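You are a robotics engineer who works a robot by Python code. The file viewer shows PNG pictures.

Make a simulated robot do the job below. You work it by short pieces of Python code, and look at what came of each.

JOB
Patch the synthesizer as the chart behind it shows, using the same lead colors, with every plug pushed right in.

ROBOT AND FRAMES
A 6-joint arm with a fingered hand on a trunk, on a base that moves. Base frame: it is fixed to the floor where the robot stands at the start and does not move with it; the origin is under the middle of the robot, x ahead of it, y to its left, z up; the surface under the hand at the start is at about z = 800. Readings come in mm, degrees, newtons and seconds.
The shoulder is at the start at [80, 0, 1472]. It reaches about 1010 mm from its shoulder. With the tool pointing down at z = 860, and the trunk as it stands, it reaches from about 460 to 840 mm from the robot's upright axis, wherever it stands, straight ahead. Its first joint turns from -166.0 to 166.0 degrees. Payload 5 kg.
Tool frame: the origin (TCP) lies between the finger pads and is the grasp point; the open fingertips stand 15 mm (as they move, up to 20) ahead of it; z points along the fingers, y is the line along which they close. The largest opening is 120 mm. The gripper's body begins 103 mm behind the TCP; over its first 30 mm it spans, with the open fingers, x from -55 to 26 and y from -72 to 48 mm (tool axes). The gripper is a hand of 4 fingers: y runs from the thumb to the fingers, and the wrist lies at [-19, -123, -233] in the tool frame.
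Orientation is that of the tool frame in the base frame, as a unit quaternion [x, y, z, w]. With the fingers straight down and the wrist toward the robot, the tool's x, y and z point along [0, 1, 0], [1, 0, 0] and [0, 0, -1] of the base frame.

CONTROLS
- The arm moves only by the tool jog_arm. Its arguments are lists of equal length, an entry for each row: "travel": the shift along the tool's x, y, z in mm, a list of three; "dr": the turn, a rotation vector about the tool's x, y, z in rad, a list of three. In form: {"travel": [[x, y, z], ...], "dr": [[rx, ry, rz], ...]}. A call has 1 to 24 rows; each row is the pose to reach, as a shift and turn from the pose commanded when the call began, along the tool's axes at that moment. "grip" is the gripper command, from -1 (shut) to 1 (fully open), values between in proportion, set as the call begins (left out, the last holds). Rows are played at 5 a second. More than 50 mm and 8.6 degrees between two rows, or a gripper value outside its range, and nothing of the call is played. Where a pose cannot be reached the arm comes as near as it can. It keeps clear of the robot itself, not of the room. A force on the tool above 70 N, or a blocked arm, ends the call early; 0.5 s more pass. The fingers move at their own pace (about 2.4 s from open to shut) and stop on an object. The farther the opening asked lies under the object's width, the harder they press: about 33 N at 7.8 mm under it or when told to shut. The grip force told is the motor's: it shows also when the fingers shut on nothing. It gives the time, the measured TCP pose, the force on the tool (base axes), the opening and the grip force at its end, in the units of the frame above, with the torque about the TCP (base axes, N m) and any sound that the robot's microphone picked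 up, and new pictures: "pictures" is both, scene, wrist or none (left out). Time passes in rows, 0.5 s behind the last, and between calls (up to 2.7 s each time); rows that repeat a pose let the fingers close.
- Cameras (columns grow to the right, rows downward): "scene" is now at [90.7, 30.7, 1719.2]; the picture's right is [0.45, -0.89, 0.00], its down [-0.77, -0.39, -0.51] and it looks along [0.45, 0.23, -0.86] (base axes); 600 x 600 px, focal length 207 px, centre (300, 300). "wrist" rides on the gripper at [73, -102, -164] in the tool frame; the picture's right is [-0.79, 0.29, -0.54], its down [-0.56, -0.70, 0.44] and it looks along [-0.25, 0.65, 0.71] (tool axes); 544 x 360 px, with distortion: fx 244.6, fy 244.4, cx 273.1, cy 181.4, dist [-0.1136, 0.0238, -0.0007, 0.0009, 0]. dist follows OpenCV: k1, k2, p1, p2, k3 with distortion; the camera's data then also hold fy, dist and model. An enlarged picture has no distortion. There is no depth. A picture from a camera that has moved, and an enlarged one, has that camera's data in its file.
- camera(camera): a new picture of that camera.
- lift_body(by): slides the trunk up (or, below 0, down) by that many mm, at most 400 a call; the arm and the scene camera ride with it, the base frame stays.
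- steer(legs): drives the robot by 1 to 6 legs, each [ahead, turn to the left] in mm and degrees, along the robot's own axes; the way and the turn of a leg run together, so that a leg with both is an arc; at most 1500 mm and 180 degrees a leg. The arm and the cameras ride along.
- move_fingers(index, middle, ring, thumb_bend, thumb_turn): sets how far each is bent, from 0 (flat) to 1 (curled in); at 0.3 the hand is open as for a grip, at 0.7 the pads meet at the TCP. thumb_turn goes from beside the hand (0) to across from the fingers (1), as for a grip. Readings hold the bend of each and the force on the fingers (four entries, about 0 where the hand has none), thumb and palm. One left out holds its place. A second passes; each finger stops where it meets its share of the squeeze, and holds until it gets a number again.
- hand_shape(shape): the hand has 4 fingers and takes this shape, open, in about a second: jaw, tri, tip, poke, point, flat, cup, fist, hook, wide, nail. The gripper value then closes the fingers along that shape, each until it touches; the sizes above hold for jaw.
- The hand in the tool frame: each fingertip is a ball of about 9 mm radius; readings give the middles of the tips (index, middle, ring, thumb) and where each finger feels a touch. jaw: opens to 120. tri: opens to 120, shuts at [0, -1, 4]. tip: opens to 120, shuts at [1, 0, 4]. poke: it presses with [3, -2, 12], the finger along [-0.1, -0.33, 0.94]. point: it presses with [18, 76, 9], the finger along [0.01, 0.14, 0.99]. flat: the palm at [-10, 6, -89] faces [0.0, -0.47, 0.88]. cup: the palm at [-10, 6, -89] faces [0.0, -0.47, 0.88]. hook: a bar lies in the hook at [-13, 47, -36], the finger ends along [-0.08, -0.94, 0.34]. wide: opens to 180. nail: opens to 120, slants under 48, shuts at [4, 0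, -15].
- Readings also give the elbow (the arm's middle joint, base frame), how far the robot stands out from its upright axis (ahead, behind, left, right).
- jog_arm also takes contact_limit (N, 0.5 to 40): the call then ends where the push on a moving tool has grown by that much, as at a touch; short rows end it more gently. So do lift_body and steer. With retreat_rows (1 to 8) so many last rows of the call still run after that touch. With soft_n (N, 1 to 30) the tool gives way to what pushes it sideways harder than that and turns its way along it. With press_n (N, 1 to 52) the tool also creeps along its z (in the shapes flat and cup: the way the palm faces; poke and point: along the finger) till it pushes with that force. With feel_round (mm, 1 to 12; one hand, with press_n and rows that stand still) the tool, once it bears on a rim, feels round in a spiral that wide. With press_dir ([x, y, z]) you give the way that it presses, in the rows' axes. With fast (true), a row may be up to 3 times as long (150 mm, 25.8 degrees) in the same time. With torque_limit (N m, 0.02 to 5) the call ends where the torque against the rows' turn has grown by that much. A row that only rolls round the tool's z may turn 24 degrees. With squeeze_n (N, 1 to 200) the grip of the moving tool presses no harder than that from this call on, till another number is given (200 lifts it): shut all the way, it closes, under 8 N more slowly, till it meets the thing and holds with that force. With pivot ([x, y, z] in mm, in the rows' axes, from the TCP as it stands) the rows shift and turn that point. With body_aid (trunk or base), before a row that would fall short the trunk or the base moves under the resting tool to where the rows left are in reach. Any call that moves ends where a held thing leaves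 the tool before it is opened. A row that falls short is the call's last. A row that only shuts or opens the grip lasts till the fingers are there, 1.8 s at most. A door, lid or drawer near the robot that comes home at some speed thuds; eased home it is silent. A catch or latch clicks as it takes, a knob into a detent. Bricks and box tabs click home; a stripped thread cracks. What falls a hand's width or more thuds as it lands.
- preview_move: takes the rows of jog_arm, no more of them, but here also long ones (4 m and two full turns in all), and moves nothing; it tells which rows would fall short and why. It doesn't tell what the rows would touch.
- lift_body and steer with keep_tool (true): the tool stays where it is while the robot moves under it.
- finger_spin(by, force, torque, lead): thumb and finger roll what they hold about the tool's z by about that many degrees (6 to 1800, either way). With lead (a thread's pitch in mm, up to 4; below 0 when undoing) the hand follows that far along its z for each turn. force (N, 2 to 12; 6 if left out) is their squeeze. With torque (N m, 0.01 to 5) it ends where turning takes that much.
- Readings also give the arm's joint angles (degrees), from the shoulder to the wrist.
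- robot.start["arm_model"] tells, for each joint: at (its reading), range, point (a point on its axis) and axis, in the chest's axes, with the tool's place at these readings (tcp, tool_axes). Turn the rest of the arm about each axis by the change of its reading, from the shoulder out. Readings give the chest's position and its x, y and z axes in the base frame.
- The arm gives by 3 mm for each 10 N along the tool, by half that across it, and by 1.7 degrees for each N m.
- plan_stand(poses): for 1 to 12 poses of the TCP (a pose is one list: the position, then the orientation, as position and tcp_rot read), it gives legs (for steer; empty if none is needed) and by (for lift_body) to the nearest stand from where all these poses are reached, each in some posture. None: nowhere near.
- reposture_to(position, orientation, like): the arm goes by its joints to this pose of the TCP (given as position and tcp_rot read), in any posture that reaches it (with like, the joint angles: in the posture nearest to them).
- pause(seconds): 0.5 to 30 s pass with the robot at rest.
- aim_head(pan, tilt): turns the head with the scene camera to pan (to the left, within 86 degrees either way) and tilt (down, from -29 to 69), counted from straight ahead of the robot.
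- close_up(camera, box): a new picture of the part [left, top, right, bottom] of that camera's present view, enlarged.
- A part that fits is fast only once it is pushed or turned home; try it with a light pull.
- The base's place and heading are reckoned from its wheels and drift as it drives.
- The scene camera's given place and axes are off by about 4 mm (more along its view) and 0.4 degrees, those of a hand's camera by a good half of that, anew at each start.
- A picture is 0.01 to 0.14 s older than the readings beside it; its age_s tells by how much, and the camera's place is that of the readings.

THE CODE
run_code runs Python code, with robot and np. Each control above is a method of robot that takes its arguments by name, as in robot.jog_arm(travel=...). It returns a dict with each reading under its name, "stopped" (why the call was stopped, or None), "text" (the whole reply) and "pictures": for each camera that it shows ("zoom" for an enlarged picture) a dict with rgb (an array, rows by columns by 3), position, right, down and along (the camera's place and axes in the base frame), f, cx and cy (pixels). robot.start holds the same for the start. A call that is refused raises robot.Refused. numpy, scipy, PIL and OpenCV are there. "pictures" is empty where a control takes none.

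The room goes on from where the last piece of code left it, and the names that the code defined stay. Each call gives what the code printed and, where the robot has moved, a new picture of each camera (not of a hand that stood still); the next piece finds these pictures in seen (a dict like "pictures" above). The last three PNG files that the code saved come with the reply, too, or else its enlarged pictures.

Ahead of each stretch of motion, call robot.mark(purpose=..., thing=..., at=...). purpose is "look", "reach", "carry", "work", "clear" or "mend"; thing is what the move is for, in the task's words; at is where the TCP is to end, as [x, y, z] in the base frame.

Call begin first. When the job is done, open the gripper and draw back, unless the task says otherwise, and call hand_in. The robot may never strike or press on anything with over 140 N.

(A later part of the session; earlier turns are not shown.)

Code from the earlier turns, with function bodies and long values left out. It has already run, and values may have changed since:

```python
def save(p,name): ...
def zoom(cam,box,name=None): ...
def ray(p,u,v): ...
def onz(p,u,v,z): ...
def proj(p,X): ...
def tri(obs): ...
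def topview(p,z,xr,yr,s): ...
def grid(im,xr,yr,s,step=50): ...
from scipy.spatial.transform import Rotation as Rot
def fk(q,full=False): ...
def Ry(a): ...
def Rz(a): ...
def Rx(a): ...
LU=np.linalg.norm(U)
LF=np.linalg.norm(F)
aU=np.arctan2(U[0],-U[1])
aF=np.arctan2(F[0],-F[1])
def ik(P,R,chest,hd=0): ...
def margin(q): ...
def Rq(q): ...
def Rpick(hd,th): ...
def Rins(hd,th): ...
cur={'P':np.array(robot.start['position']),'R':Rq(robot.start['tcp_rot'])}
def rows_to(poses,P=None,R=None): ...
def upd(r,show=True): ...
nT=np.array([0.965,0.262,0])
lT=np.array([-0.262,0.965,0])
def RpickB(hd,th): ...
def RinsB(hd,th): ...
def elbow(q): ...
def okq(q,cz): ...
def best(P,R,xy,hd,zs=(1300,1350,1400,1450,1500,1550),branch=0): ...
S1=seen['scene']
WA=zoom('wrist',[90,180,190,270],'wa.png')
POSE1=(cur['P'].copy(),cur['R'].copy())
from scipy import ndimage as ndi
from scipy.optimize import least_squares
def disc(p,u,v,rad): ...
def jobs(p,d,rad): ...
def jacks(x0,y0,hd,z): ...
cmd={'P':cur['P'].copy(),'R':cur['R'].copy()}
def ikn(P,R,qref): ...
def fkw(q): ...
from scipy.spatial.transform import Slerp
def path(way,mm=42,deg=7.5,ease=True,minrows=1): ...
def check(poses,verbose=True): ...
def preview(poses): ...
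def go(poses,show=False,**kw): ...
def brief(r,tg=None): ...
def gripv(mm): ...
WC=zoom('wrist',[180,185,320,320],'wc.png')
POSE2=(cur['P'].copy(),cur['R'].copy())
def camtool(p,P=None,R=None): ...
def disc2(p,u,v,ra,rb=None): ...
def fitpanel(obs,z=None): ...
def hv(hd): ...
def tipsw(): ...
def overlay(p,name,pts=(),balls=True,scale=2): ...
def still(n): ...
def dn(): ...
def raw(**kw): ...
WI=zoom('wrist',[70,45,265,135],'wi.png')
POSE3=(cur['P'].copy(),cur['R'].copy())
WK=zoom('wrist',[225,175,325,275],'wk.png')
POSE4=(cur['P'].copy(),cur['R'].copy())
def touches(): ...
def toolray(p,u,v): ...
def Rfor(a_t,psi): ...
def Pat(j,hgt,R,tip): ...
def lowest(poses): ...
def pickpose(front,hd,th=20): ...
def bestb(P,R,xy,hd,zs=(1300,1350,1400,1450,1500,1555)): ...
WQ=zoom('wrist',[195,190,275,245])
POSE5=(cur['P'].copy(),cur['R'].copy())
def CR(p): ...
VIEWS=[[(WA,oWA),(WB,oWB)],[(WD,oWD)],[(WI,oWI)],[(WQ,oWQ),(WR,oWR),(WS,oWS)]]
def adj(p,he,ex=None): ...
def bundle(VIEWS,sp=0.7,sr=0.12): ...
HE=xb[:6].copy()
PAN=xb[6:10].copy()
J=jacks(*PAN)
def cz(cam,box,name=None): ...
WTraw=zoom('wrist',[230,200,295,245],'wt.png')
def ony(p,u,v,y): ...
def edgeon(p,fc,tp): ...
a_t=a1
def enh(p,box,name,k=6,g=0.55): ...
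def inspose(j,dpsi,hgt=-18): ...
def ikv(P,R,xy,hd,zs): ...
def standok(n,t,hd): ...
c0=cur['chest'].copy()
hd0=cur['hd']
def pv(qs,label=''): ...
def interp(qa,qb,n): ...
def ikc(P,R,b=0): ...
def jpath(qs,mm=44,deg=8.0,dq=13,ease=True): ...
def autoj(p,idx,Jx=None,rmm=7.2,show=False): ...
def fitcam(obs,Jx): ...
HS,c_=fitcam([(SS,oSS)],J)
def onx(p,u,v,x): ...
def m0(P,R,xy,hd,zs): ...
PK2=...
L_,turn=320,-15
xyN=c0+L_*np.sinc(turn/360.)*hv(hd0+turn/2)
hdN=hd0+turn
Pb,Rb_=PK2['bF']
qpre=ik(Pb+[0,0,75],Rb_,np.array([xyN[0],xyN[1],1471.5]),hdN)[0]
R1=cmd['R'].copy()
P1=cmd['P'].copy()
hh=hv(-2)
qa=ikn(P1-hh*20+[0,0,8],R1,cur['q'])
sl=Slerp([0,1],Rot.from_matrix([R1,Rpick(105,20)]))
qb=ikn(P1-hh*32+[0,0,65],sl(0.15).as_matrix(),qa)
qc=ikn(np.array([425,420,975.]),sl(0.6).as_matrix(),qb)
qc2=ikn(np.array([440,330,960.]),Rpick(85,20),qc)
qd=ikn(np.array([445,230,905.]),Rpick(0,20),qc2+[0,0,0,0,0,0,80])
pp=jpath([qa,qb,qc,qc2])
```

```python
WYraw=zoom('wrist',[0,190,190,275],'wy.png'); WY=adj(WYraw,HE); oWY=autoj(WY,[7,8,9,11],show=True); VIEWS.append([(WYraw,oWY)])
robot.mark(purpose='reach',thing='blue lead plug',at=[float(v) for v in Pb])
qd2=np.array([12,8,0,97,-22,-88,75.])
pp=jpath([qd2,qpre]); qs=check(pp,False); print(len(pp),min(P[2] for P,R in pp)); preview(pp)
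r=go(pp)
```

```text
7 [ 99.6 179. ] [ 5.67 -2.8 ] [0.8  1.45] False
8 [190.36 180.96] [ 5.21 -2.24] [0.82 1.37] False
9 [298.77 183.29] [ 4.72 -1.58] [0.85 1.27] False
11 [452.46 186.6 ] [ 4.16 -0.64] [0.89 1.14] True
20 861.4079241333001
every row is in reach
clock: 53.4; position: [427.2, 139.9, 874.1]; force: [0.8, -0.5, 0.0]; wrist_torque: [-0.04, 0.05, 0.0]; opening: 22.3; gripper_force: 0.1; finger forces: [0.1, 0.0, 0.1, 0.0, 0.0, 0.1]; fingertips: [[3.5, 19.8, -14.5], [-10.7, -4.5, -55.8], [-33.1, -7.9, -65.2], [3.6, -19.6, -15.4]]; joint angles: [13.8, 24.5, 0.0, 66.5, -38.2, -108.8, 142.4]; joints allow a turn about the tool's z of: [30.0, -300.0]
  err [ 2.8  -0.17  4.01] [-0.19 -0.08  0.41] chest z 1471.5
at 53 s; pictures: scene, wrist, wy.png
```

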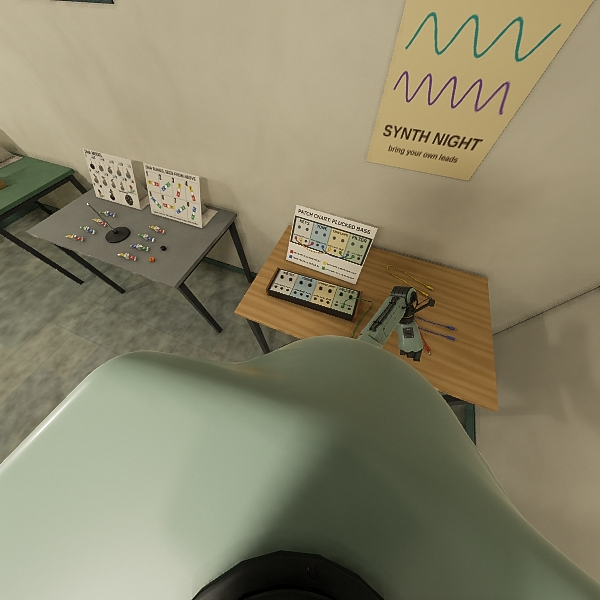

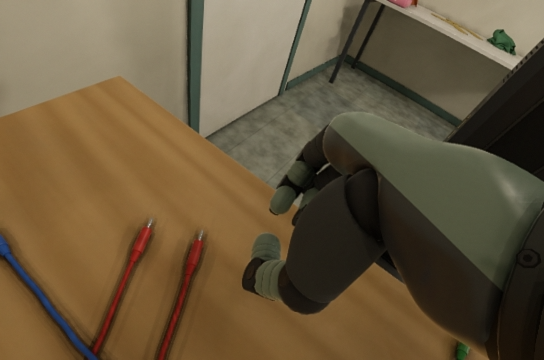

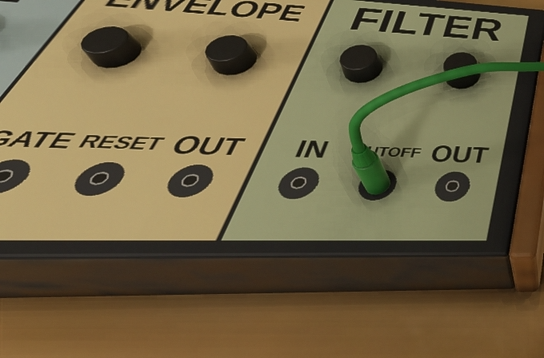

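```python
W1_=cz('wrist',[410,290,544,360],'w1.png'); S1_=zoom('scene',[330,285,400,355],'s1.png'); W2_=cz('wrist',[100,200,240,320],'w2.png')
print(onz(adj(seen['wrist'],HE),462,352,805))
```

```text
[299.91 353.56 805.  ]
at 53 s; pictures: w1.png, s1.png, w2.png
```

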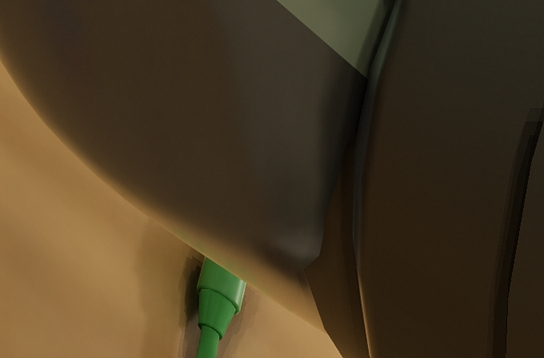

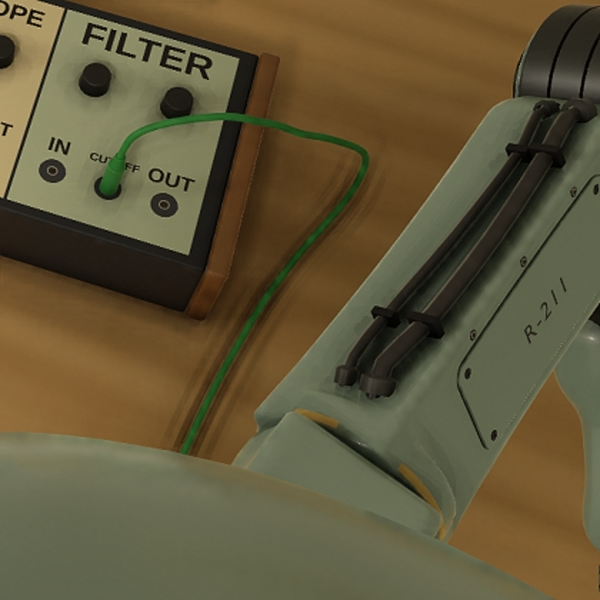

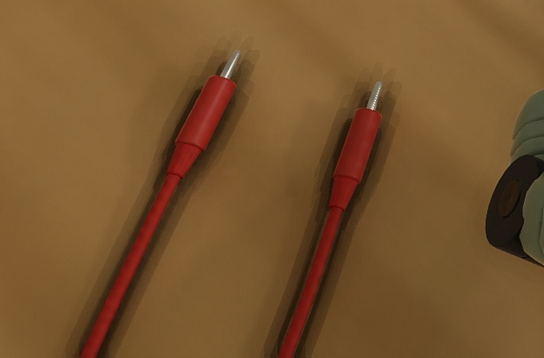

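```python
ZP=805.8
a_=onz(W1_,220,292,ZP); b_=onz(W1_,210,330,ZP); c_=onz(W1_,226,262,ZP); print(a_,b_,c_,np.degrees(np.arctan2(*(c_-b_)[[1,0]])),a_@nT)
S1c=adj(S1_,HS)
for uv in [(366,160),(340,205),(290,268),(235,345),(205,410),(185,452)]: print(onz(S1c,*uv,803))
for n_,pts in (('rR',[(239,51),(225,82),(191,148)]),('rL',[(380,82),(369,113),(347,179)])):
    X=np.array([onz(W2_,*q,ZP) for q in pts]); print(n_,X,np.degrees(np.arctan2(*(X[0]-X[2])[[1,0]])))
S2=adj(seen['scene'],HS); E=[onz(S2,235,312,801),onz(S2,497,410,801)]; print(E,[e@nT for e in E])
Wf=adj(seen['wrist'],HE); print([onz(Wf,*q,801)@nT for q in ((120,76),(205,140),(272,190),(415,297))])
```

```text
[298.11 352.93 805.8 ] [310.95 353.91 805.8 ] [287.97 351.67 805.8 ] -174.44423919141008 380.1465333257227
[574.11 372.45 803.  ]
[537.27 370.29 803.  ]
[482.66 373.59 803.  ]
[420.95 374.71 803.  ]
[376.66 368.44 803.  ]
[348.76 364.78 803.  ]
rR [[492.02  43.62 805.8 ]
 [500.97  53.45 805.8 ]
 [519.24  71.59 805.8 ]] -134.22701784667635
rL [[453.77  82.27 805.8 ]
 [463.32  91.56 805.8 ]
 [481.27 109.67 805.8 ]] -135.09836897750387
[array([110.06, 896.3 , 801.  ]), array([ 440.72, -243.15,  801.  ])] [np.float64(341.0380823161536), np.float64(361.5870573682306)]
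[np.float64(359.45774458922597), np.float64(357.8985900104093), np.float64(356.91713722901596), np.float64(356.852490864827)]
at 53 s; pictures: none, as the robot has not moved
```

```python
ST0=(cur['chest'].copy(),cur['hd'])
def drive(legs,**kw):
    P,R,c,h=cmd['P'].copy(),cmd['R'].copy(),cur['chest'].copy(),cur['hd']
    r=upd(robot.steer(legs=legs,**kw),False); brief(r)
    D=Rz(cur['hd']-h); cmd['P']=cur['chest']+D@(P-c); cmd['R']=D@R
    print('chest',cur['chest'],cur['hd'],'n,l',cur['chest']@nT,cur['chest']@lT,r['stands out']); return r
r=drive([[320,-15]])
```

```text
clock: 55.8; position: [681.3, 11.0, 872.6]; force: [-0.2, -0.9, 0.3]; wrist_torque: [0.03, -0.04, -0.01]; opening: 22.3; gripper_force: 0.0; finger forces: [0.1, 0.1, 0.1, 0.0, 0.1, 0.1]; fingertips: [[3.5, 19.8, -14.5], [-10.7, -4.5, -55.8], [-33.1, -7.9, -65.2], [3.6, -19.6, -15.4]]; joint angles: [13.8, 24.5, 0.0, 66.6, -38.2, -108.8, 142.4]
chest [ 168.8  321.  1472.1] -4.467694556816771 n,l 246.994 265.5394 [666.0, 296.0, 338.0, 338.0]
at 56 s; pictures: scene, wrist
```

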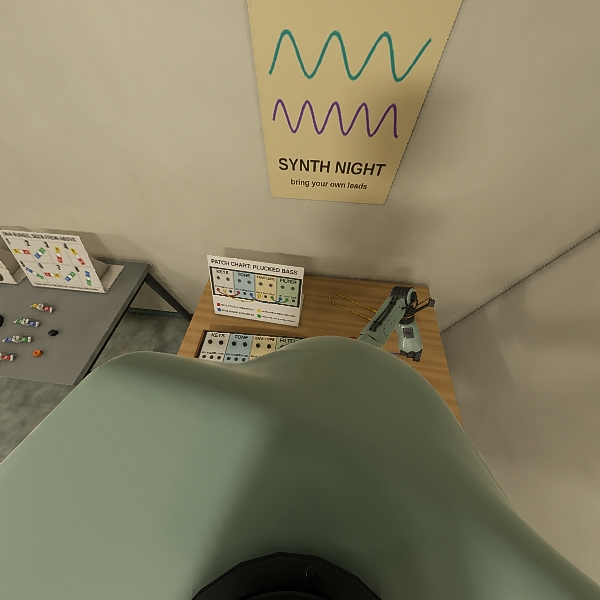

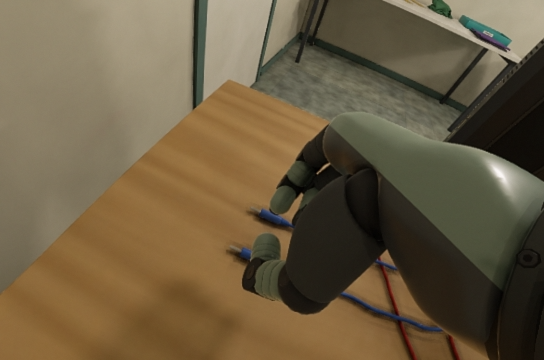

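```python
WZ=cz('wrist',[215,195,305,275],'wz.png'); S3=zoom('scene',[195,315,305,375],'s3.png')
```

```text
at 56 s; pictures: wz.png, s3.png
```

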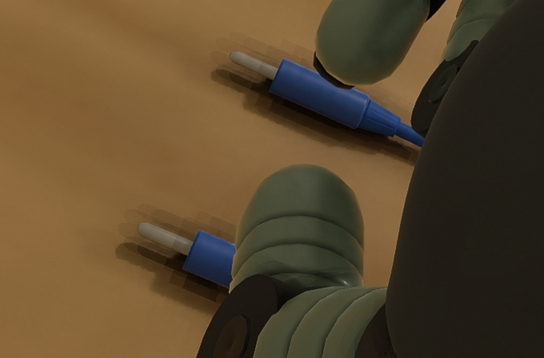

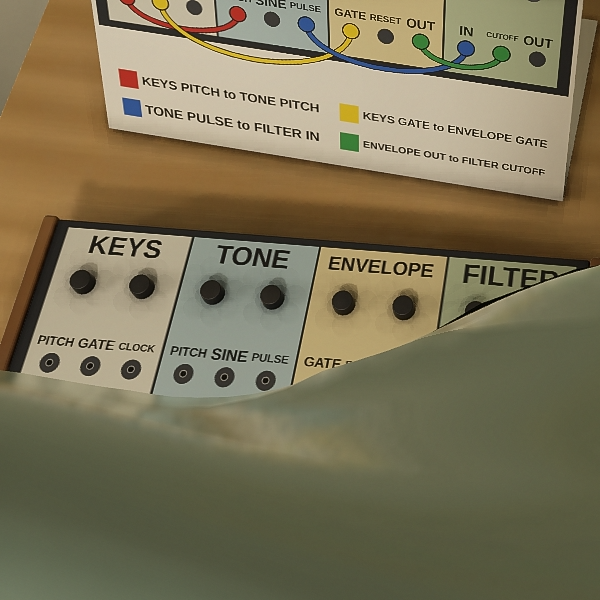

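```python
CT=[camtool(robot.start['pictures']['wrist'],np.array(robot.start['position']),Rq(robot.start['tcp_rot'])),camtool(WA,*POSE1),camtool(WC,*POSE2),camtool(WI,*POSE3),camtool(WK,*POSE4),camtool(WQ,*POSE5),camtool(seen['wrist'])]
def ctmean():
    t=np.mean([c[0] for c in CT],0); Rm=Rot.from_matrix([c[1] for c in CT]).mean().as_matrix(); return t,Rm
print(np.array([c[0] for c in CT]),ctmean(),np.degrees([Rot.from_matrix(ctmean()[1].T@c[1]).magnitude() for c in CT]))
def fuse(p):
    """wrist picture with the camera pose averaged from its own reading and the TCP reading; also gives the fused TCP pose"""
    t,Rm=ctmean(); C=CR(p); Rc=Rot.from_matrix(C@Rm.T).as_matrix(); Pc=p['position']-Rc@t
    Rf=Rot.from_matrix([Rc,cur['R']]).mean().as_matrix(); Pf=(Pc+cur['P'])/2
    q=dict(p); q['position']=Pf+Rf@t; C=Rf@Rm; q['right'],q['down'],q['along']=C[:,0],C[:,1],C[:,2]
    q=adj(q,HE); q['TP']=Pf; q['TR']=Rf; q['raw']=p; return q
def wz(box,name=None): return fuse(zoom('wrist',box,name))
def toolray(p,u,v):
    o,d=ray(p,u,v); P,R=p.get('TP',cur['P']),p.get('TR',cur['R']); return R.T@(o-P),R.T@d
def autoj2(p,d,rmm=7.2):
    o={}
    for i,(u,v) in d.items():
        X=J[i]; ra=rmm*p['f']/((X-p['position'])@p['along'])*1.05; v_=X-p['position']; rb=ra*abs(v_[2])/np.linalg.norm(v_)
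        c,ax=disc2(p,u,v,ra,rb); c,ax=disc2(p,*c,ra,rb); o[i]=c
    return o
S3c=adj(S3,HS); o3=autoj2(S3c,{0:(49,362),1:(90,366),2:(130,370),3:(183,374),4:(224,377),5:(265,381)})
x,e=fitpanel([(S3c,o3)],z=PAN[3]); x[3]=PAN[3]; print(x,e,PAN,jacks(*x)[9]-J[9]); print(fitpanel([(S3c,o3)]))
PAN0=PAN.copy(); PAN=x; J=jacks(*PAN); SH=PAN[2]
WZ=wz([215,195,305,275])
def plugpose(p,tip,front,rear=None):
    T=onz(p,*tip,ZP); F_=onz(p,*front,ZP); B=F_ if rear is None else onz(p,*rear,ZP)
    hd=np.degrees(np.arctan2(*(T-B)[[1,0]])); print('tip',T,'front',F_,'len',np.linalg.norm(T-F_),np.linalg.norm(F_-B),'hd',hd); return F_,hd
fN,hN=plugpose(WZ,(230,56),(279,76),(363,111)); fF,hF=plugpose(WZ,(139,228),(194,250))
```

```text
[[  72.8  -101.8  -163.3 ]
 [  74.04 -101.04 -165.02]
 [  73.43 -101.86 -165.18]
 [  73.59 -100.83 -163.22]
 [  72.72  -99.89 -164.08]
 [  72.23 -101.19 -162.79]
 [  73.82 -103.77 -164.99]] (array([  73.23, -101.48, -164.08]), array([[-0.79, -0.56, -0.25],
       [ 0.29, -0.7 ,  0.65],
       [-0.54,  0.44,  0.71]])) [0.17 0.13 0.23 0.11 0.14 0.11 0.15]
[325.21 804.72  17.84 854.12] 0.025637070848311686 [327.17 807.19  17.9  854.12] [-2.29 -2.57  0.  ]
(array([325.23, 804.81,  17.84, 853.92]), np.float64(0.022459532428577008))
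tip [634.28 -33.93 805.8 ] front [629.61 -20.29 805.8 ] len 14.414845423473242 24.72948871033965 hd -71.40875268787352
tip [686.78 -18.63 805.8 ] front [682.06  -5.28 805.8 ] len 14.15287920278494 0.0 hd -70.53543571166063
at 56 s; pictures: 145_zoom.png
```

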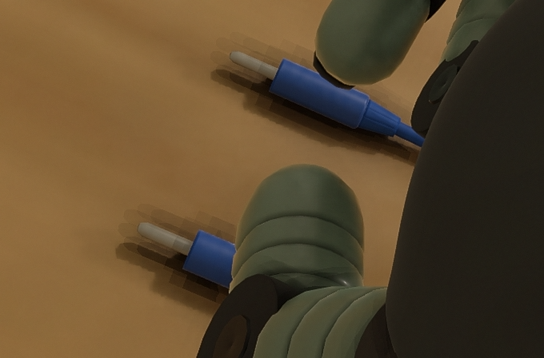

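```python
def sync(p=None):
    cmd['P'],cmd['R']=(cur['P'].copy(),cur['R'].copy()) if p is None else (p['TP'].copy(),p['TR'].copy())
def pickpose(front,hd,th=20,back=18.5):
    R=Rpick(hd,th); pin=np.array([front[0],front[1],0])-back*hv(hd); pin[2]=810.8
    return pin-R@np.array([3.5,-0.8,-15.2]),R
sync(WZ)
Pg,Rg=pickpose(fF,-71.0); print(Pg)
pp=path([(Pg+[0,0,30],Rg),(Pg+[0,0,4],Rg)],mm=24); check(pp+[(Pg,Rg)]); preview(pp+[(Pg,Rg)])
r=go(pp)
WL2=wz([225,185,325,275],'wl.png'); CT.append(camtool(WL2['raw']))
```

```text
[675.91  10.14 795.32]
[680.  11. 864.] [  14.   24.   65.  -38. -108.  143.] m 7 dq 1
[677.  10. 846.] [  14.   24.   62.  -37. -105.  145.] m 10 dq 3
[676.  10. 827.] [  14.   25.   58.  -37. -102.  147.] m 13 dq 4
[676.  10. 809.] [ 14.  26.  53. -36. -99. 150.] m 16 dq 5
[676.  10. 799.] [ 14.  27.  50. -36. -98. 151.] m 17 dq 3
[676.  10. 795.] [ 14.  27.  49. -36. -97. 152.] m 18 dq 1
every row is in reach
clock: 57.2; position: [676.3, 10.6, 800.1]; force: [0.1, 0.5, 0.7]; wrist_torque: [-0.01, 0.01, -0.03]; opening: 22.3; gripper_force: 0.0; finger forces: [0.0, 0.0, 0.1, 0.0, 0.1, 0.0]; fingertips: [[3.5, 19.8, -14.5], [-10.7, -4.5, -55.8], [-33.1, -7.9, -65.2], [3.6, -19.6, -15.4]]; joint angles: [14.1, 26.7, 0.0, 50.2, -36.2, -97.7, 150.8]; joints allow a turn about the tool's z of: [20.0, -120.0]
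  err [0.39 0.46 0.78] [-0.01  0.2  -0.03] chest z 1471.8
at 57 s; pictures: scene, wrist, wl.png
```

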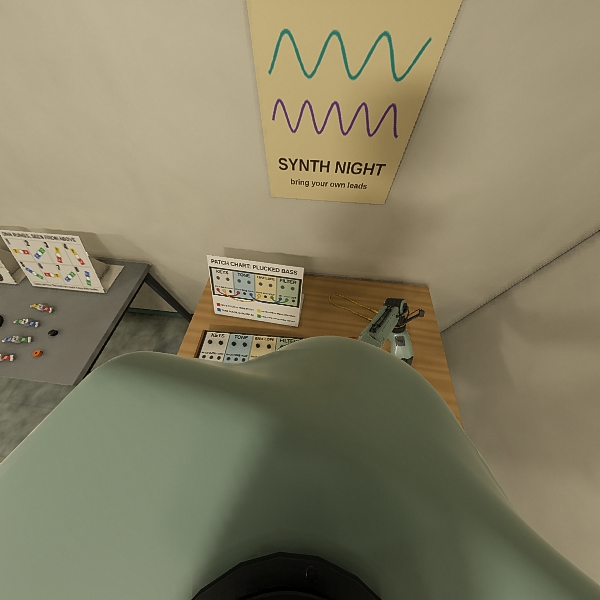

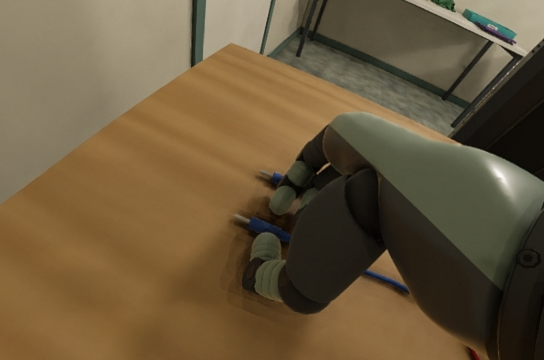

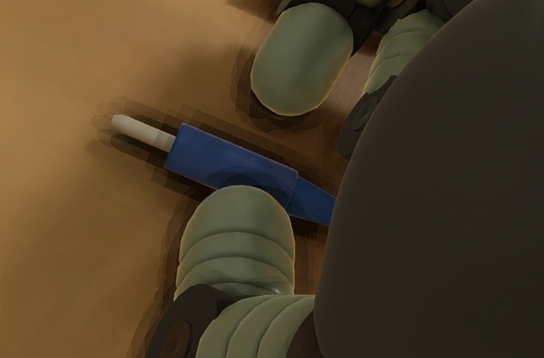

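```python
def grab(mark=None):
    r=raw(**still(5),press_n=3,press_dir=dn())
    if max(cur['r']['finger forces'])<0.8: r=raw(**still(3),press_n=3,press_dir=dn())
    print('touch',touches())
    r=raw(**still(5),press_n=3,press_dir=dn(),grip=-1,squeeze_n=8); print('touch',touches())
    return r
r=grab()
WM2=wz([225,185,325,275],'wm.png')
```

```text
clock: 58.5; position: [677.0, 9.9, 795.4]; force: [0.1, -0.4, 2.7]; mean force: [0.2, -0.02, 0.48]; wrist_torque: [0.01, -0.01, 0.0]; opening: 22.3; gripper_force: 0.1; finger forces: [0.0, 0.1, 0.1, 0.0, 2.1, 0.0]; fingertips: [[3.5, 19.8, -14.5], [-10.7, -4.5, -55.8], [-33.1, -7.9, -65.2], [3.4, -19.9, -16.1]]; touch: [-, -, -, [-1.1, -15.1, -7.1]]; joint angles: [14.2, 27.1, 0.0, 48.6, -36.1, -96.7, 151.5]; joints allow a turn about the tool's z of: [20.0, -120.0]
touch [None, None, None, array([690.16,  18.09, 801.69])]
clock: 60.7; position: [676.9, 9.9, 794.9]; force: [0.3, 0.8, 3.5]; mean force: [0.39, -0.02, 2.43]; wrist_torque: [-0.02, 0.03, -0.01]; opening: 3.0; gripper_force: 4.9; finger forces: [4.0, 0.1, 0.1, 0.0, 5.3, 0.0]; fingertips: [[5.4, 8.3, -15.0], [-11.1, -4.5, -62.6], [-33.3, -7.2, -72.5], [3.4, -13.9, -16.8]]; touch: [[4.0, 1.9, -12.2], -, -, [1.8, -7.1, -11.4]]; joint angles: [14.2, 27.2, 0.0, 48.5, -36.1, -96.6, 151.5]; joints allow a turn about the tool's z of: [20.0, -120.0]
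touch [array([674.98,   9.67, 807.73]), None, None, array([682.9 ,  14.3 , 806.22])]
at 61 s; pictures: scene, wrist, wm.png
```

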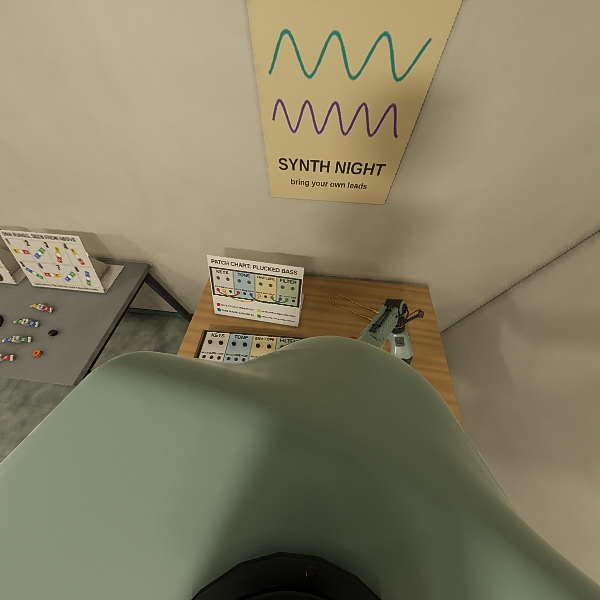

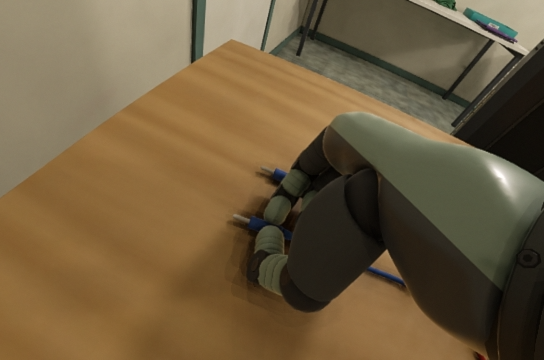

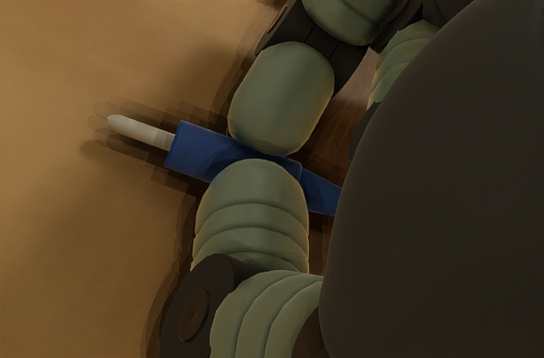

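```python
Sa=adj(S1,HS); Sb=adj(seen['scene'],HS)
print(tri([(Sa,379,227),(Sb,305,261)]),tri([(Sa,296,205),(Sb,207,254)]),onz(Sb,297,327,801),onz(Sb,214,317,801))
CH=[onz(Sb,297,327,801),onz(Sb,214,317,801),tri([(Sa,296,205),(Sb,207,254)])[0],tri([(Sa,379,227),(Sb,305,261)])[0]]
uu,vv=np.meshgrid(np.linspace(0,1,30),np.linspace(0,1,20))
CHP=((1-vv)[...,None]*((1-uu)[...,None]*CH[0]+uu[...,None]*CH[1])+vv[...,None]*((1-uu)[...,None]*CH[3]+uu[...,None]*CH[2])).reshape(-1,3)
SPH=[((73,-102,-164),30),((-19,-123,-233),65),((-15,-80,-175),55),((-15,-20,-120),55),((-15,35,-90),45),((3,-45,-55),22),((-20,25,-40),30),((5,0,-12),14),((3,-36,-22),13),((33,-2,0),4)]
def clear(poses):
    dch=1e9; dsy=1e9; dta=1e9
    f_=hv(SH); l_=hv(SH+90); cs=(J[0]+J[11])/2+f_*38
    for P,R in poses:
        for c,r_ in SPH:
            X=P+R@np.array(c,float); dch=min(dch,np.linalg.norm(CHP-X,axis=1).min()-r_); dta=min(dta,X[2]-801-r_)
            v=np.array([abs((X-cs)@f_)-76,abs((X-cs)@l_)-228,X[2]-J[0,2]]); dsy=min(dsy,np.linalg.norm(np.maximum(v,0))-r_)
    print('clearance chart %.0f synth %.0f table %.0f'%(dch,dsy,dta))
def q24(r_,z):
    dz=z-cur['chest'][2]; d=np.hypot(r_,dz); e=np.arccos((d*d-LU*LU-LF*LF)/(2*LU*LF))
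    return np.degrees(np.arctan2(r_,-dz)-np.arctan2(LF*np.sin(e),LU+LF*np.cos(e))-aU),np.degrees(e+aU-aF)
def Q(q1,r_,z,q5,q6,q7):
    a,b=q24(r_,z); return np.array([q1,a,0,b,q5,q6,q7])
def show(poses,step=2):
    q=cur['q'].copy()
    for i,(P,R) in enumerate(poses):
        q=ikn(P,R,q); a=R@a_t
        if i%step==0 or i==len(poses)-1: print(i,np.round(P),np.round(q[[0,1,3,4,5,6]]),'m',round(okq(q,cur['chest'][2])),'plug hd %.0f dip %.0f'%(np.degrees(np.arctan2(a[1],a[0])),-np.degrees(np.arcsin(a[2]))),'y hd %.0f'%np.degrees(np.arctan2(R[1,1],R[0,1])))
tip_n=np.array([34.0,-2.0,-1.0])
Ri=Rfor(a_t,SH-23); qi=ikn(Pat(9,14,Ri,tip_n),Ri,np.array([-100,-40,0,105,-80,-70,35.])); qi2=ikn(Pat(9,50,Ri,tip_n),Ri,qi); print(qi,qi2,ikn(Pat(9,-19,Ri,tip_n),Ri,qi))
q0_=ikn(cmd['P']+[0,0,40],cmd['R'],cur['q'])
way=[q0_,Q(-2,440,1090,-42,-108,112),Q(-35,300,1130,-52,-98,75),Q(-62,265,1120,-62,-85,55),Q(-88,185,1060,-72,-74,38),qi2,qi]
pp=jpath(way); show(pp); clear(pp[2:])
```

```text
(array([ 835.29,  552.49, 1024.04]), [3.4, 3.4]) (array([ 689.83,  960.09, 1047.87]), [0.9, 0.9]) [619.42 505.37 801.  ] [511.44 904.88 801.  ]
[-120.36  -36.79    0.    110.52  -77.63  -79.75   22.42] [-120.36  -38.57    0.    117.52  -76.76  -80.91   17.26] [-120.36  -34.82    0.    103.75  -78.52  -78.76   27.2 ]
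0 [677.  10. 816.] [  14.   26.   54.  -36. -101.  149.] m 14 plug hd -74 dip -4 y hd -162
2 [681.  46. 857.] [  10.   19.   73.  -39. -106.  134.] m 9 plug hd -62 dip -1 y hd -150
4 [677. 104. 865.] [   4.   13.   83.  -40. -108.  122.] m 7 plug hd -47 dip 3 y hd -134
6 [667. 157. 875.] [  -3.    8.   92.  -42. -108.  110.] m 7 plug hd -32 dip 7 y hd -119
8 [657. 206. 890.] [ -11.    2.  101.  -45. -107.  100.] m 8 plug hd -17 dip 8 y hd -103
10 [647. 252. 908.] [ -19.   -3.  109.  -47. -104.   91.] m 11 plug hd -2 dip 9 y hd -88
12 [635. 293. 925.] [ -27.   -7.  115.  -49. -101.   83.] m 14 plug hd 13 dip 11 y hd -72
14 [625. 333. 935.] [-35. -10. 118. -52. -98.  75.] m 12 plug hd 27 dip 14 y hd -56
16 [620. 377. 945.] [-44. -12. 119. -55. -94.  68.] m 11 plug hd 40 dip 18 y hd -41
18 [615. 425. 958.] [-52. -14. 120. -58. -90.  62.] m 11 plug hd 53 dip 22 y hd -24
20 [600. 470. 967.] [-61. -15. 121. -62. -85.  56.] m 11 plug hd 65 dip 27 y hd -8
22 [576. 500. 965.] [-69. -18. 120. -65. -81.  50.] m 11 plug hd 76 dip 34 y hd 10
24 [548. 517. 956.] [-77. -22. 120. -68. -77.  45.] m 13 plug hd 86 dip 42 y hd 27
26 [517. 525. 946.] [-85. -27. 119. -71. -74.  40.] m 15 plug hd 96 dip 52 y hd 43
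28 [483. 526. 937.] [-95. -30. 118. -73. -75.  34.] m 21 plug hd 106 dip 63 y hd 58
30 [454. 519. 933.] [-106.  -34.  118.  -74.  -77.   27.] m 29 plug hd 118 dip 74 y hd 71
32 [435. 510. 934.] [-117.  -38.  118.  -76.  -80.   19.] m 28 plug hd 133 dip 86 y hd 82
code70:24: RuntimeWarning: invalid value encountered in arcsin
  if i%step==0 or i==len(poses)-1: print(i,np.round(P),np.round(q[[0,1,3,4,5,6]]),'m',round(okq(q,cur['chest'][2])),'plug hd %.0f dip %.0f'%(np.degrees(np.arctan2(a[1],a[0])),-np.degrees(np.arcsin(a[2]))),'y hd %.0f'%np.degrees(np.arctan2(R[1,1],R[0,1])))
34 [433. 507. 900.] [-120.  -37.  111.  -78.  -80.   22.] m 29 plug hd 6 dip nan y hd 85
clearance chart 113 synth 11 table 50
at 61 s; pictures: none, as the robot has not moved
```

```python
robot.mark(purpose='carry',thing='blue lead plug',at=[float(v) for v in Pat(9,14,Ri,tip_n)])
P1=cmd['P'].copy(); R1=cmd['R'].copy()
lift=[(P1+[0,0,k],R1) for k in (0,2,8,18)]
cmd['P']=P1+[0,0,18]
pa=jpath([q0_]+way[1:4]+[Q(-72,235,1098,-66,-80,48)],ease=False); cmd['P']=P1
print(len(pa)); preview(lift+pa)
r=go(lift+pa[:3],grip=-1,squeeze_n=20)
WN2=wz([225,185,325,275],'wn.png')
```

```text
23
every row is in reach
clock: 62.6; position: [680.0, 73.1, 861.3]; force: [-0.3, 0.5, 0.0]; wrist_torque: [0.01, 0.05, -0.01]; opening: 0.4; gripper_force: 9.1; finger forces: [11.7, 0.1, 0.0, 0.0, 11.1, 0.1]; fingertips: [[7.2, 8.1, -14.0], [-10.8, -3.8, -66.5], [-33.1, -6.3, -74.9], [3.4, -12.3, -16.9]]; touch: [[5.5, 2.2, -7.7], -, -, [7.3, -8.0, -9.2]]; joint angles: [7.3, 16.1, 0.0, 78.1, -39.5, -107.2, 128.2]; joints allow a turn about the tool's z of: [30.0, -260.0]
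  err [-1.39  0.98 -0.96] [0.04 0.09 0.06] chest z 1471.7
at 63 s; pictures: scene, wrist, wn.png
```

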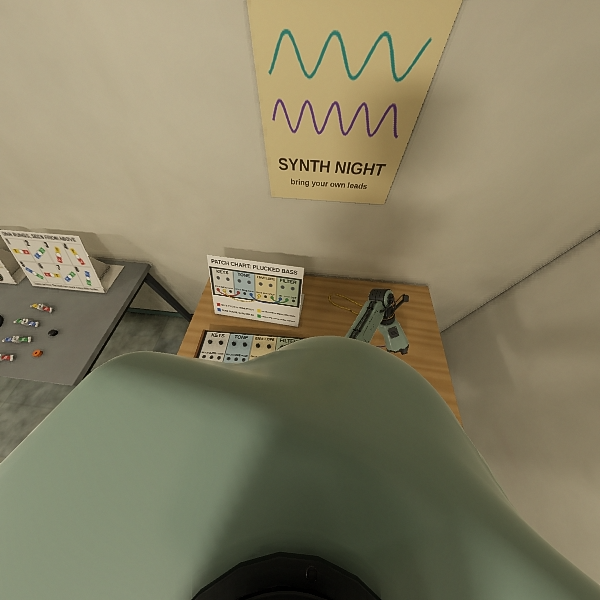

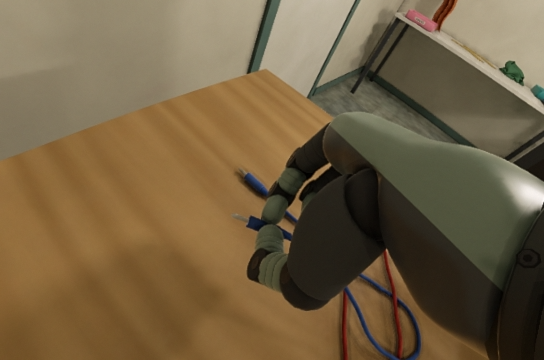

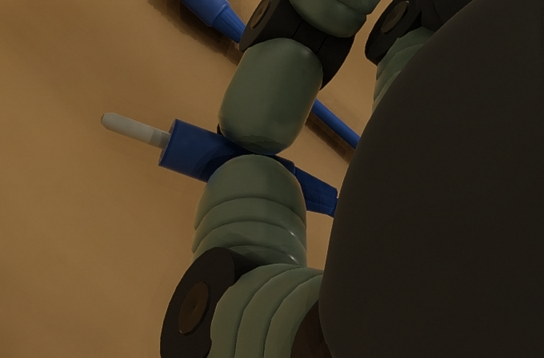

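```python
r=go(pa[3:])
WN3=wz([225,185,325,275],'wn.png'); CT.append(camtool(WN3['raw']))
```

```text
clock: 67.3; position: [561.2, 502.4, 959.8]; force: [-0.9, 0.4, 0.1]; wrist_torque: [0.01, -0.01, 0.0]; opening: 0.0; gripper_force: 8.7; finger forces: [19.2, 0.0, 0.0, 0.0, 17.1, 0.0]; fingertips: [[5.7, 7.5, -14.8], [-11.8, -2.1, -69.6], [-33.9, -5.0, -76.7], [3.7, -12.4, -17.1]]; touch: [[4.2, 2.1, -8.2], -, -, [2.6, -6.3, -10.6]]; joint angles: [-72.0, -20.6, 0.0, 120.4, -65.9, -79.9, 48.1]; joints allow a turn about the tool's z of: [60.0, -30.0]
  err [-1.53  0.6  -0.46] [0.05 0.12 0.1 ] chest z 1472.3
at 67 s; pictures: scene, wrist, wn.png
```

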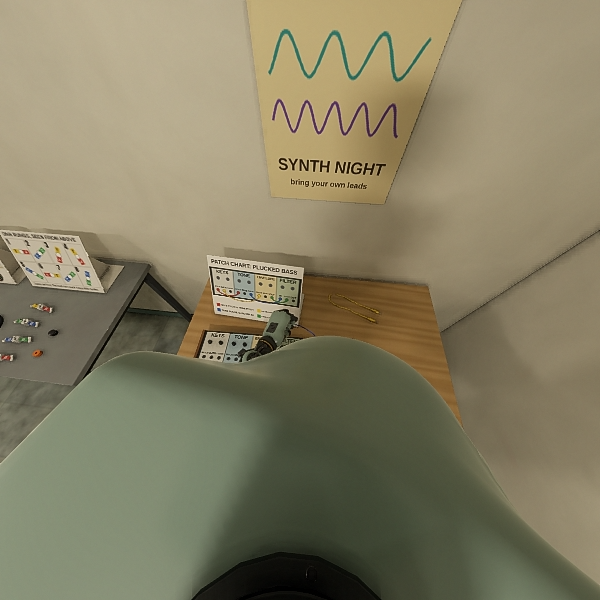

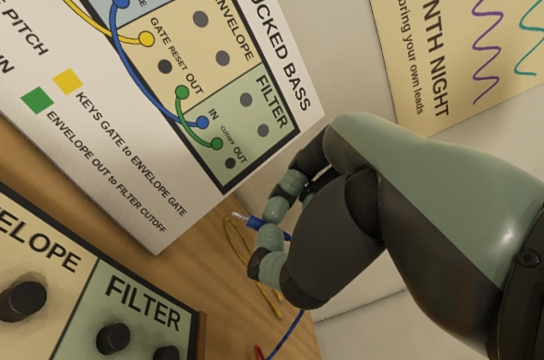

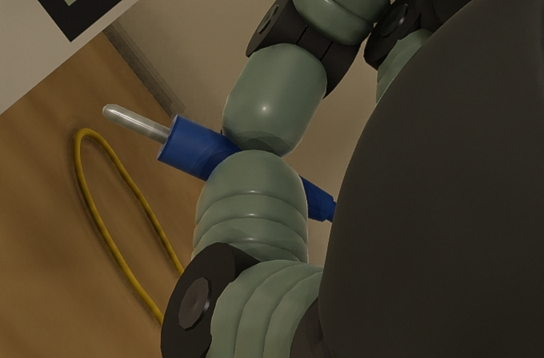

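```python
def inhand(p,tip,c1,c2,y=-2.0):
    fc=(np.array(c1)+np.array(c2))/2
    T=ony(p,*tip,y); F_=ony(p,*fc,y); a=(T-F_)/np.linalg.norm(T-F_); ae=edgeon(p,fc,tip)
    o,e1=toolray(p,*c1); _,e2=toolray(p,*c2)
    print('tip',T,'front',F_,'len %.1f diam %.2f'%(np.linalg.norm(T-F_),np.arccos(e1@e2)*np.linalg.norm(F_-o)),'a',a,'theta %.1f'%np.degrees(np.arctan2(a[2],a[0])),'edge-on a',ae)
    return T,a,ae
T_,a1,a2=inhand(WN3,(103,109),(178,116),(157,160))
a_t=(a1+a2)/np.linalg.norm(a1+a2); tip_t=T_
Ri=Rfor(a_t,SH-23); qi=ikn(Pat(9,30,Ri,tip_t),Ri,qi); qi2=ikn(Pat(9,55,Ri,tip_t),Ri,qi)
pp=jpath([Q(-92,170,1055,-73,-74,36),qi2,qi]); show(pp); clear(pp); preview(pp)
r=go(pp)
WH1=wz([150,120,290,280],'wh.png'); WH2=wz([230,200,295,245],'wt.png'); CT.append(camtool(WH1['raw']))
```

```text
tip [34.6  -2.    0.24] front [21.07 -2.   -3.64] len 14.1 diam 9.57 a [0.96 0.   0.28] theta 16.0 edge-on a [0.96 0.01 0.29]
0 [556. 505. 958.] [-74. -22. 120. -67. -79.  47.] m 12 plug hd 85 dip 41 y hd 20
2 [528. 517. 949.] [-81. -25. 120. -70. -76.  42.] m 14 plug hd 94 dip 50 y hd 36
4 [498. 523. 942.] [-90. -29. 119. -72. -74.  37.] m 18 plug hd 104 dip 59 y hd 51
6 [468. 523. 937.] [-100.  -33.  119.  -74.  -75.   32.] m 24 plug hd 114 dip 69 y hd 64
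8 [444. 515. 937.] [-111.  -36.  118.  -76.  -78.   25.] m 29 plug hd 126 dip 79 y hd 76
10 [432. 506. 938.] [-122.  -39.  117.  -78.  -82.   20.] m 27 plug hd -16 dip 90 y hd 85
11 [432. 506. 917.] [-122.  -38.  113.  -78.  -81.   23.] m 28 plug hd 6 dip nan y hd 85
clearance chart 136 synth 28 table 63
every row is in reach
clock: 71.1; position: [432.1, 504.9, 914.7]; force: [-0.4, -0.2, -0.1]; wrist_torque: [0.0, 0.0, -0.01]; opening: 0.0; gripper_force: 8.4; finger forces: [11.4, 0.0, 0.0, 0.0, 13.8, 0.0]; fingertips: [[4.8, 7.2, -14.6], [-10.6, -3.1, -69.9], [-33.3, -3.4, -77.9], [4.7, -12.9, -15.9]]; touch: [[2.0, 1.2, -7.0], -, -, [1.9, -7.1, -8.9]]; joint angles: [-122.2, -37.9, 0.0, 112.7, -78.5, -81.6, 23.8]; joints allow a turn about the tool's z of: [70.0, -110.0]
  err [ 0.5  -1.14 -2.68] [ 0.11 -0.    0.03] chest z 1472.2
at 71 s; pictures: scene, wrist, wh.png, wt.png
```

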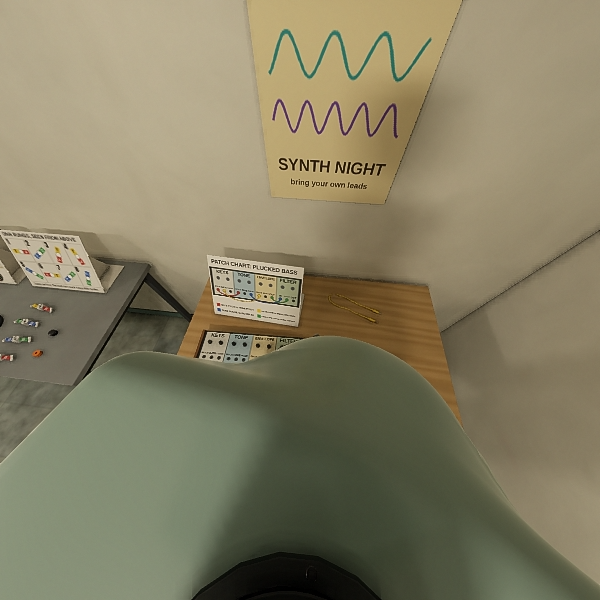

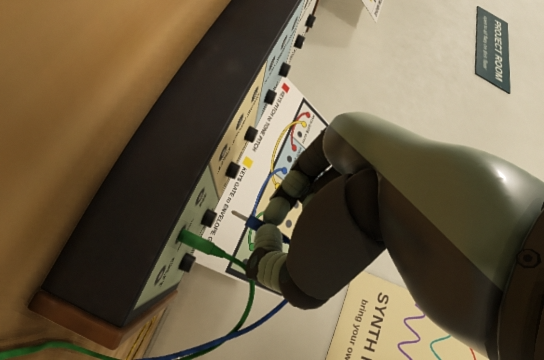

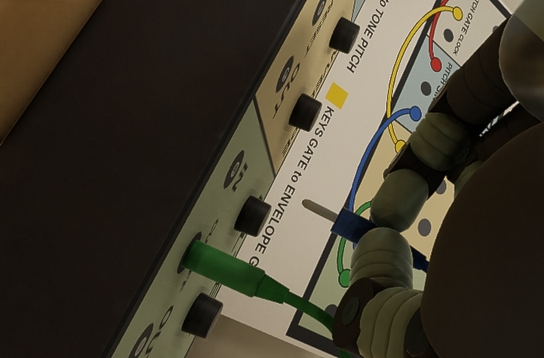

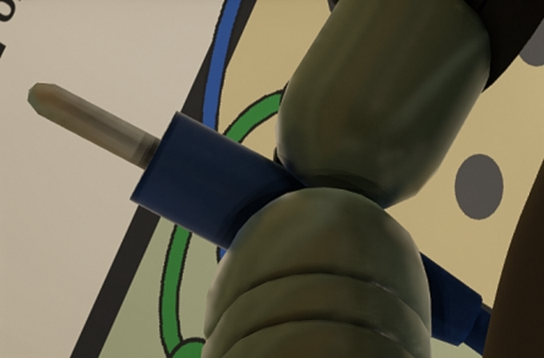

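```python
def findjack(i,half=16,rng=5.0,src=None):
    """zoom on jack i with the hand camera, return picture and the pixel of its centre"""
    p0=fuse(seen['wrist']) if src is None else src
    c=proj(p0,J[i]); 
    if not(half<c[0]<544-half and half<c[1]<360-half): return None
    p=wz([int(c[0]-half*1.5),int(c[1]-half),int(c[0]+half*1.5),int(c[1]+half)])
    im=np.asarray(p['rgb']).astype('float32').mean(2)
    ang=np.linspace(0,2*np.pi,72,endpoint=False)
    def ring(r_): return np.array([proj(p,J[i]+r_*np.array([np.cos(t),np.sin(t),0])) for t in ang])
    c0=proj(p,J[i]); inn=np.concatenate([ring(r_) for r_ in (5.0,6.0,6.7)])-c0; out=np.concatenate([ring(r_) for r_ in (7.7,8.3)])-c0
    def sc(c):
        a=ndi.map_coordinates(im,[(inn[:,1]+c[1]-.5),(inn[:,0]+c[0]-.5)],order=1,mode='nearest'); b=ndi.map_coordinates(im,[(out[:,1]+c[1]-.5),(out[:,0]+c[0]-.5)],order=1,mode='nearest')
        return (b.mean()-a.mean()-0.5*a.std())/(b.mean()+5)
    k=p['f']/np.linalg.norm(J[i]-p['position']); best_=c0
    for R_,st in ((rng*k,1.5),(2,0.25)):
        g=np.arange(-R_,R_+1e-6,st); cand=[best_+np.array([a,b]) for a in g for b in g]; s=[sc(c) for c in cand]; best_=cand[int(np.argmax(s))]
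    return p,best_,max(s),(best_-c0)/k
def locate(idx,prior=1.5,thr=0.18):
    obs=[]
    for i in idx:
        o=findjack(i)
        if o is None: continue
        print(i,'score %.2f'%o[2],'off mm',o[3])
        if o[2]>thr: obs.append((i,o[0],o[1]))
    def Jof(x):
        c=obs[0][1]['position']; Rr=Rot.from_rotvec(np.radians(x[3:])).as_matrix(); return (J-c)@Rr.T+c+x[:3]
    def f(x):
        Jx=Jof(x); e=list(x[:3]/np.array([prior,prior,0.8]))+list(x[3:]/np.array([0.12,0.12,0.2]))
        for i,p,c in obs: e+=list((proj(p,Jx[i])-c)/0.5)
        return np.array(e)
    s=least_squares(f,np.zeros(6)); Jx=Jof(s.x); print('fit',s.x,'cost %.1f'%s.cost,'res',s.fun[6:]*0.5)
    return Jx
Jl=locate([4,5,6,7,8,9,11]); print(Jl[9]-J[9])
T_,a1,a2=inhand(WH2,(29,92),(178,112),(131,200))
tw=WH2['TP']+WH2['TR']@T_; print('tip-J',tw-Jl[9],'axis',WH2['TR']@a1,WH2['TR']@a2)
save(WH2,'wt.png')
```

```text
4 score 0.42 off mm [-0.5  -0.12]
5 score 0.45 off mm [-0.32 -0.3 ]
6 score 0.53 off mm [-0.28 -0.28]
7 score 0.53 off mm [-0.13 -0.42]
8 score 0.54 off mm [-0.11 -0.45]
9 score 0.52 off mm [-0.01 -0.61]
11 score 0.49 off mm [ 0.19 -0.92]
fit [ 0.27  0.86 -0.29 -0.05  0.   -0.03] cost 3.6 res [ 0.38 -0.3  -0.37  0.66  0.28 -0.48 -0.51  0.29  0.13 -0.32  0.13  0.14 -0.01  0.01]
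[ 0.31  0.72 -0.38]
tip [35.55 -2.   -0.92] front [21.87 -2.   -3.47] len 13.9 diam 9.72 a [0.98 0.   0.18] theta 10.5 edge-on a [0.96 0.05 0.27]
tip-J [-1.15 -1.14 27.27] axis [-0.1   0.01 -0.99] [-0.02  0.05 -1.  ]
at 71 s; pictures: wt.png
```

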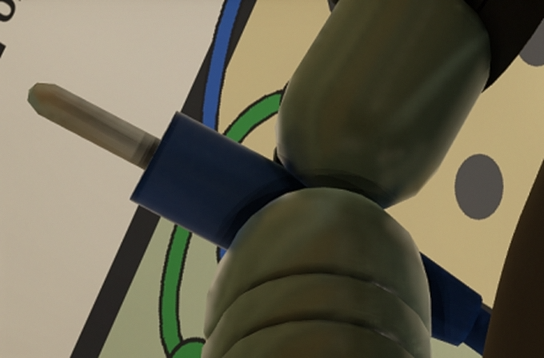

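```python
WH3=wz([232,205,268,233]); enh(WH3,[0,0,544,358],'e2.png',2,0.5)
```

```text
at 71 s; pictures: e2.png
```

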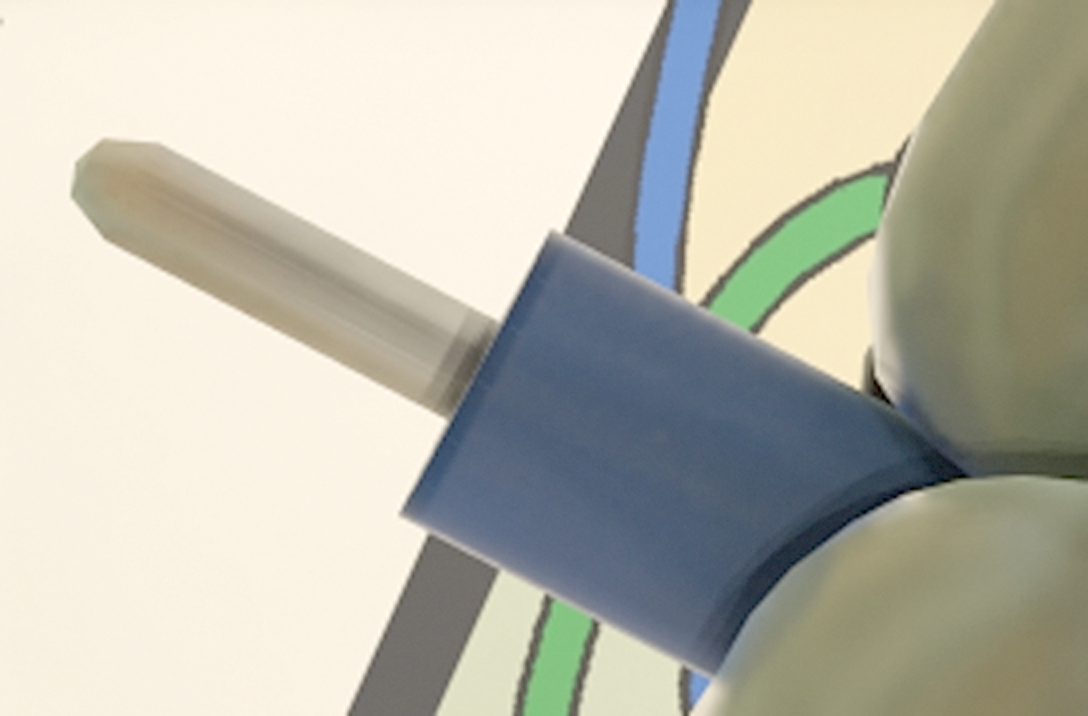

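```python
def fixedcam(p):
    t,Rm=ctmean(); q=dict(p.get('raw',p)); q['position']=t.copy(); q['right'],q['down'],q['along']=Rm[:,0],Rm[:,1],Rm[:,2]
    q=adj(q,HE); q['TP']=np.zeros(3); q['TR']=np.eye(3); return q
print('green before entry'); inhand(fixedcam(WTraw),(54,106),(200,121),(158,211))
print('blue'); T_,a1,a2=inhand(fixedcam(WH3),(87/2,163/2),(553/2,229/2),(401/2,515/2),y=-1.5)
a_t=a2; tip_t=T_
J=Jl.copy(); sync(WH3)
Ri=Rfor(a_t,SH-23)
pp=path([(Pat(9,12,Ri,tip_t),Ri),(Pat(9,3,Ri,tip_t),Ri)],mm=9,deg=2); show(pp,1)
r=go(pp)
def hover_check(j,box=(205,185,285,245)):
    p=wz(list(box)); CT.append(camtool(p['raw']))
    tw=p['TP']+p['TR']@tip_t; print('tip-J by readings',tw-J[j])
    overlay(p,'ov.png',[J[j],tw],balls=False); return p
WU=hover_check(9)
```

```text
green before entry
tip [32.78 -2.   -1.5 ] front [19.46 -2.   -4.62] len 13.7 diam 9.66 a [0.97 0.   0.23] theta 13.2 edge-on a [0.96 0.04 0.29]
blue
tip [35.31 -1.5  -0.98] front [21.82 -1.5  -2.94] len 13.6 diam 9.83 a [0.99 0.   0.14] theta 8.3 edge-on a [0.96 0.07 0.25]
0 [432. 506. 912.] [-122.  -38.  112.  -78.  -81.   23.] m 28 plug hd 110 dip 87 y hd 85
1 [432. 508. 907.] [-121.  -37.  111.  -78.  -81.   22.] m 29 plug hd 110 dip 88 y hd 85
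2 [432. 508. 901.] [-121.  -36.  110.  -78.  -80.   21.] m 30 plug hd 110 dip 90 y hd 85
3 [432. 508. 894.] [-121.  -36.  108.  -78.  -80.   22.] m 30 plug hd -144 dip nan y hd 85
4 [432. 508. 890.] [-121.  -36.  108.  -78.  -80.   22.] m 30 plug hd -144 dip nan y hd 85
clock: 72.5; position: [431.9, 508.8, 891.0]; force: [0.3, -0.5, -0.1]; wrist_torque: [0.01, -0.02, 0.02]; opening: 0.0; gripper_force: 9.1; finger forces: [8.9, 0.1, 0.1, 0.0, 11.0, 0.0]; fingertips: [[5.0, 8.2, -13.8], [-10.6, -3.1, -69.9], [-33.3, -3.4, -77.9], [4.7, -12.9, -15.9]]; touch: [[1.7, 0.1, -7.5], -, -, [1.8, -6.5, -9.9]]; joint angles: [-121.2, -35.4, 0.0, 107.6, -78.2, -80.9, 22.1]; joints allow a turn about the tool's z of: [70.0, -110.0]
  err [-0.37  0.36  0.54] [ 0.13 -0.16  0.  ] chest z 1472.2
tip-J by readings [-0.25  0.84  3.76]
at 72 s; pictures: scene, wrist, ov.png
```

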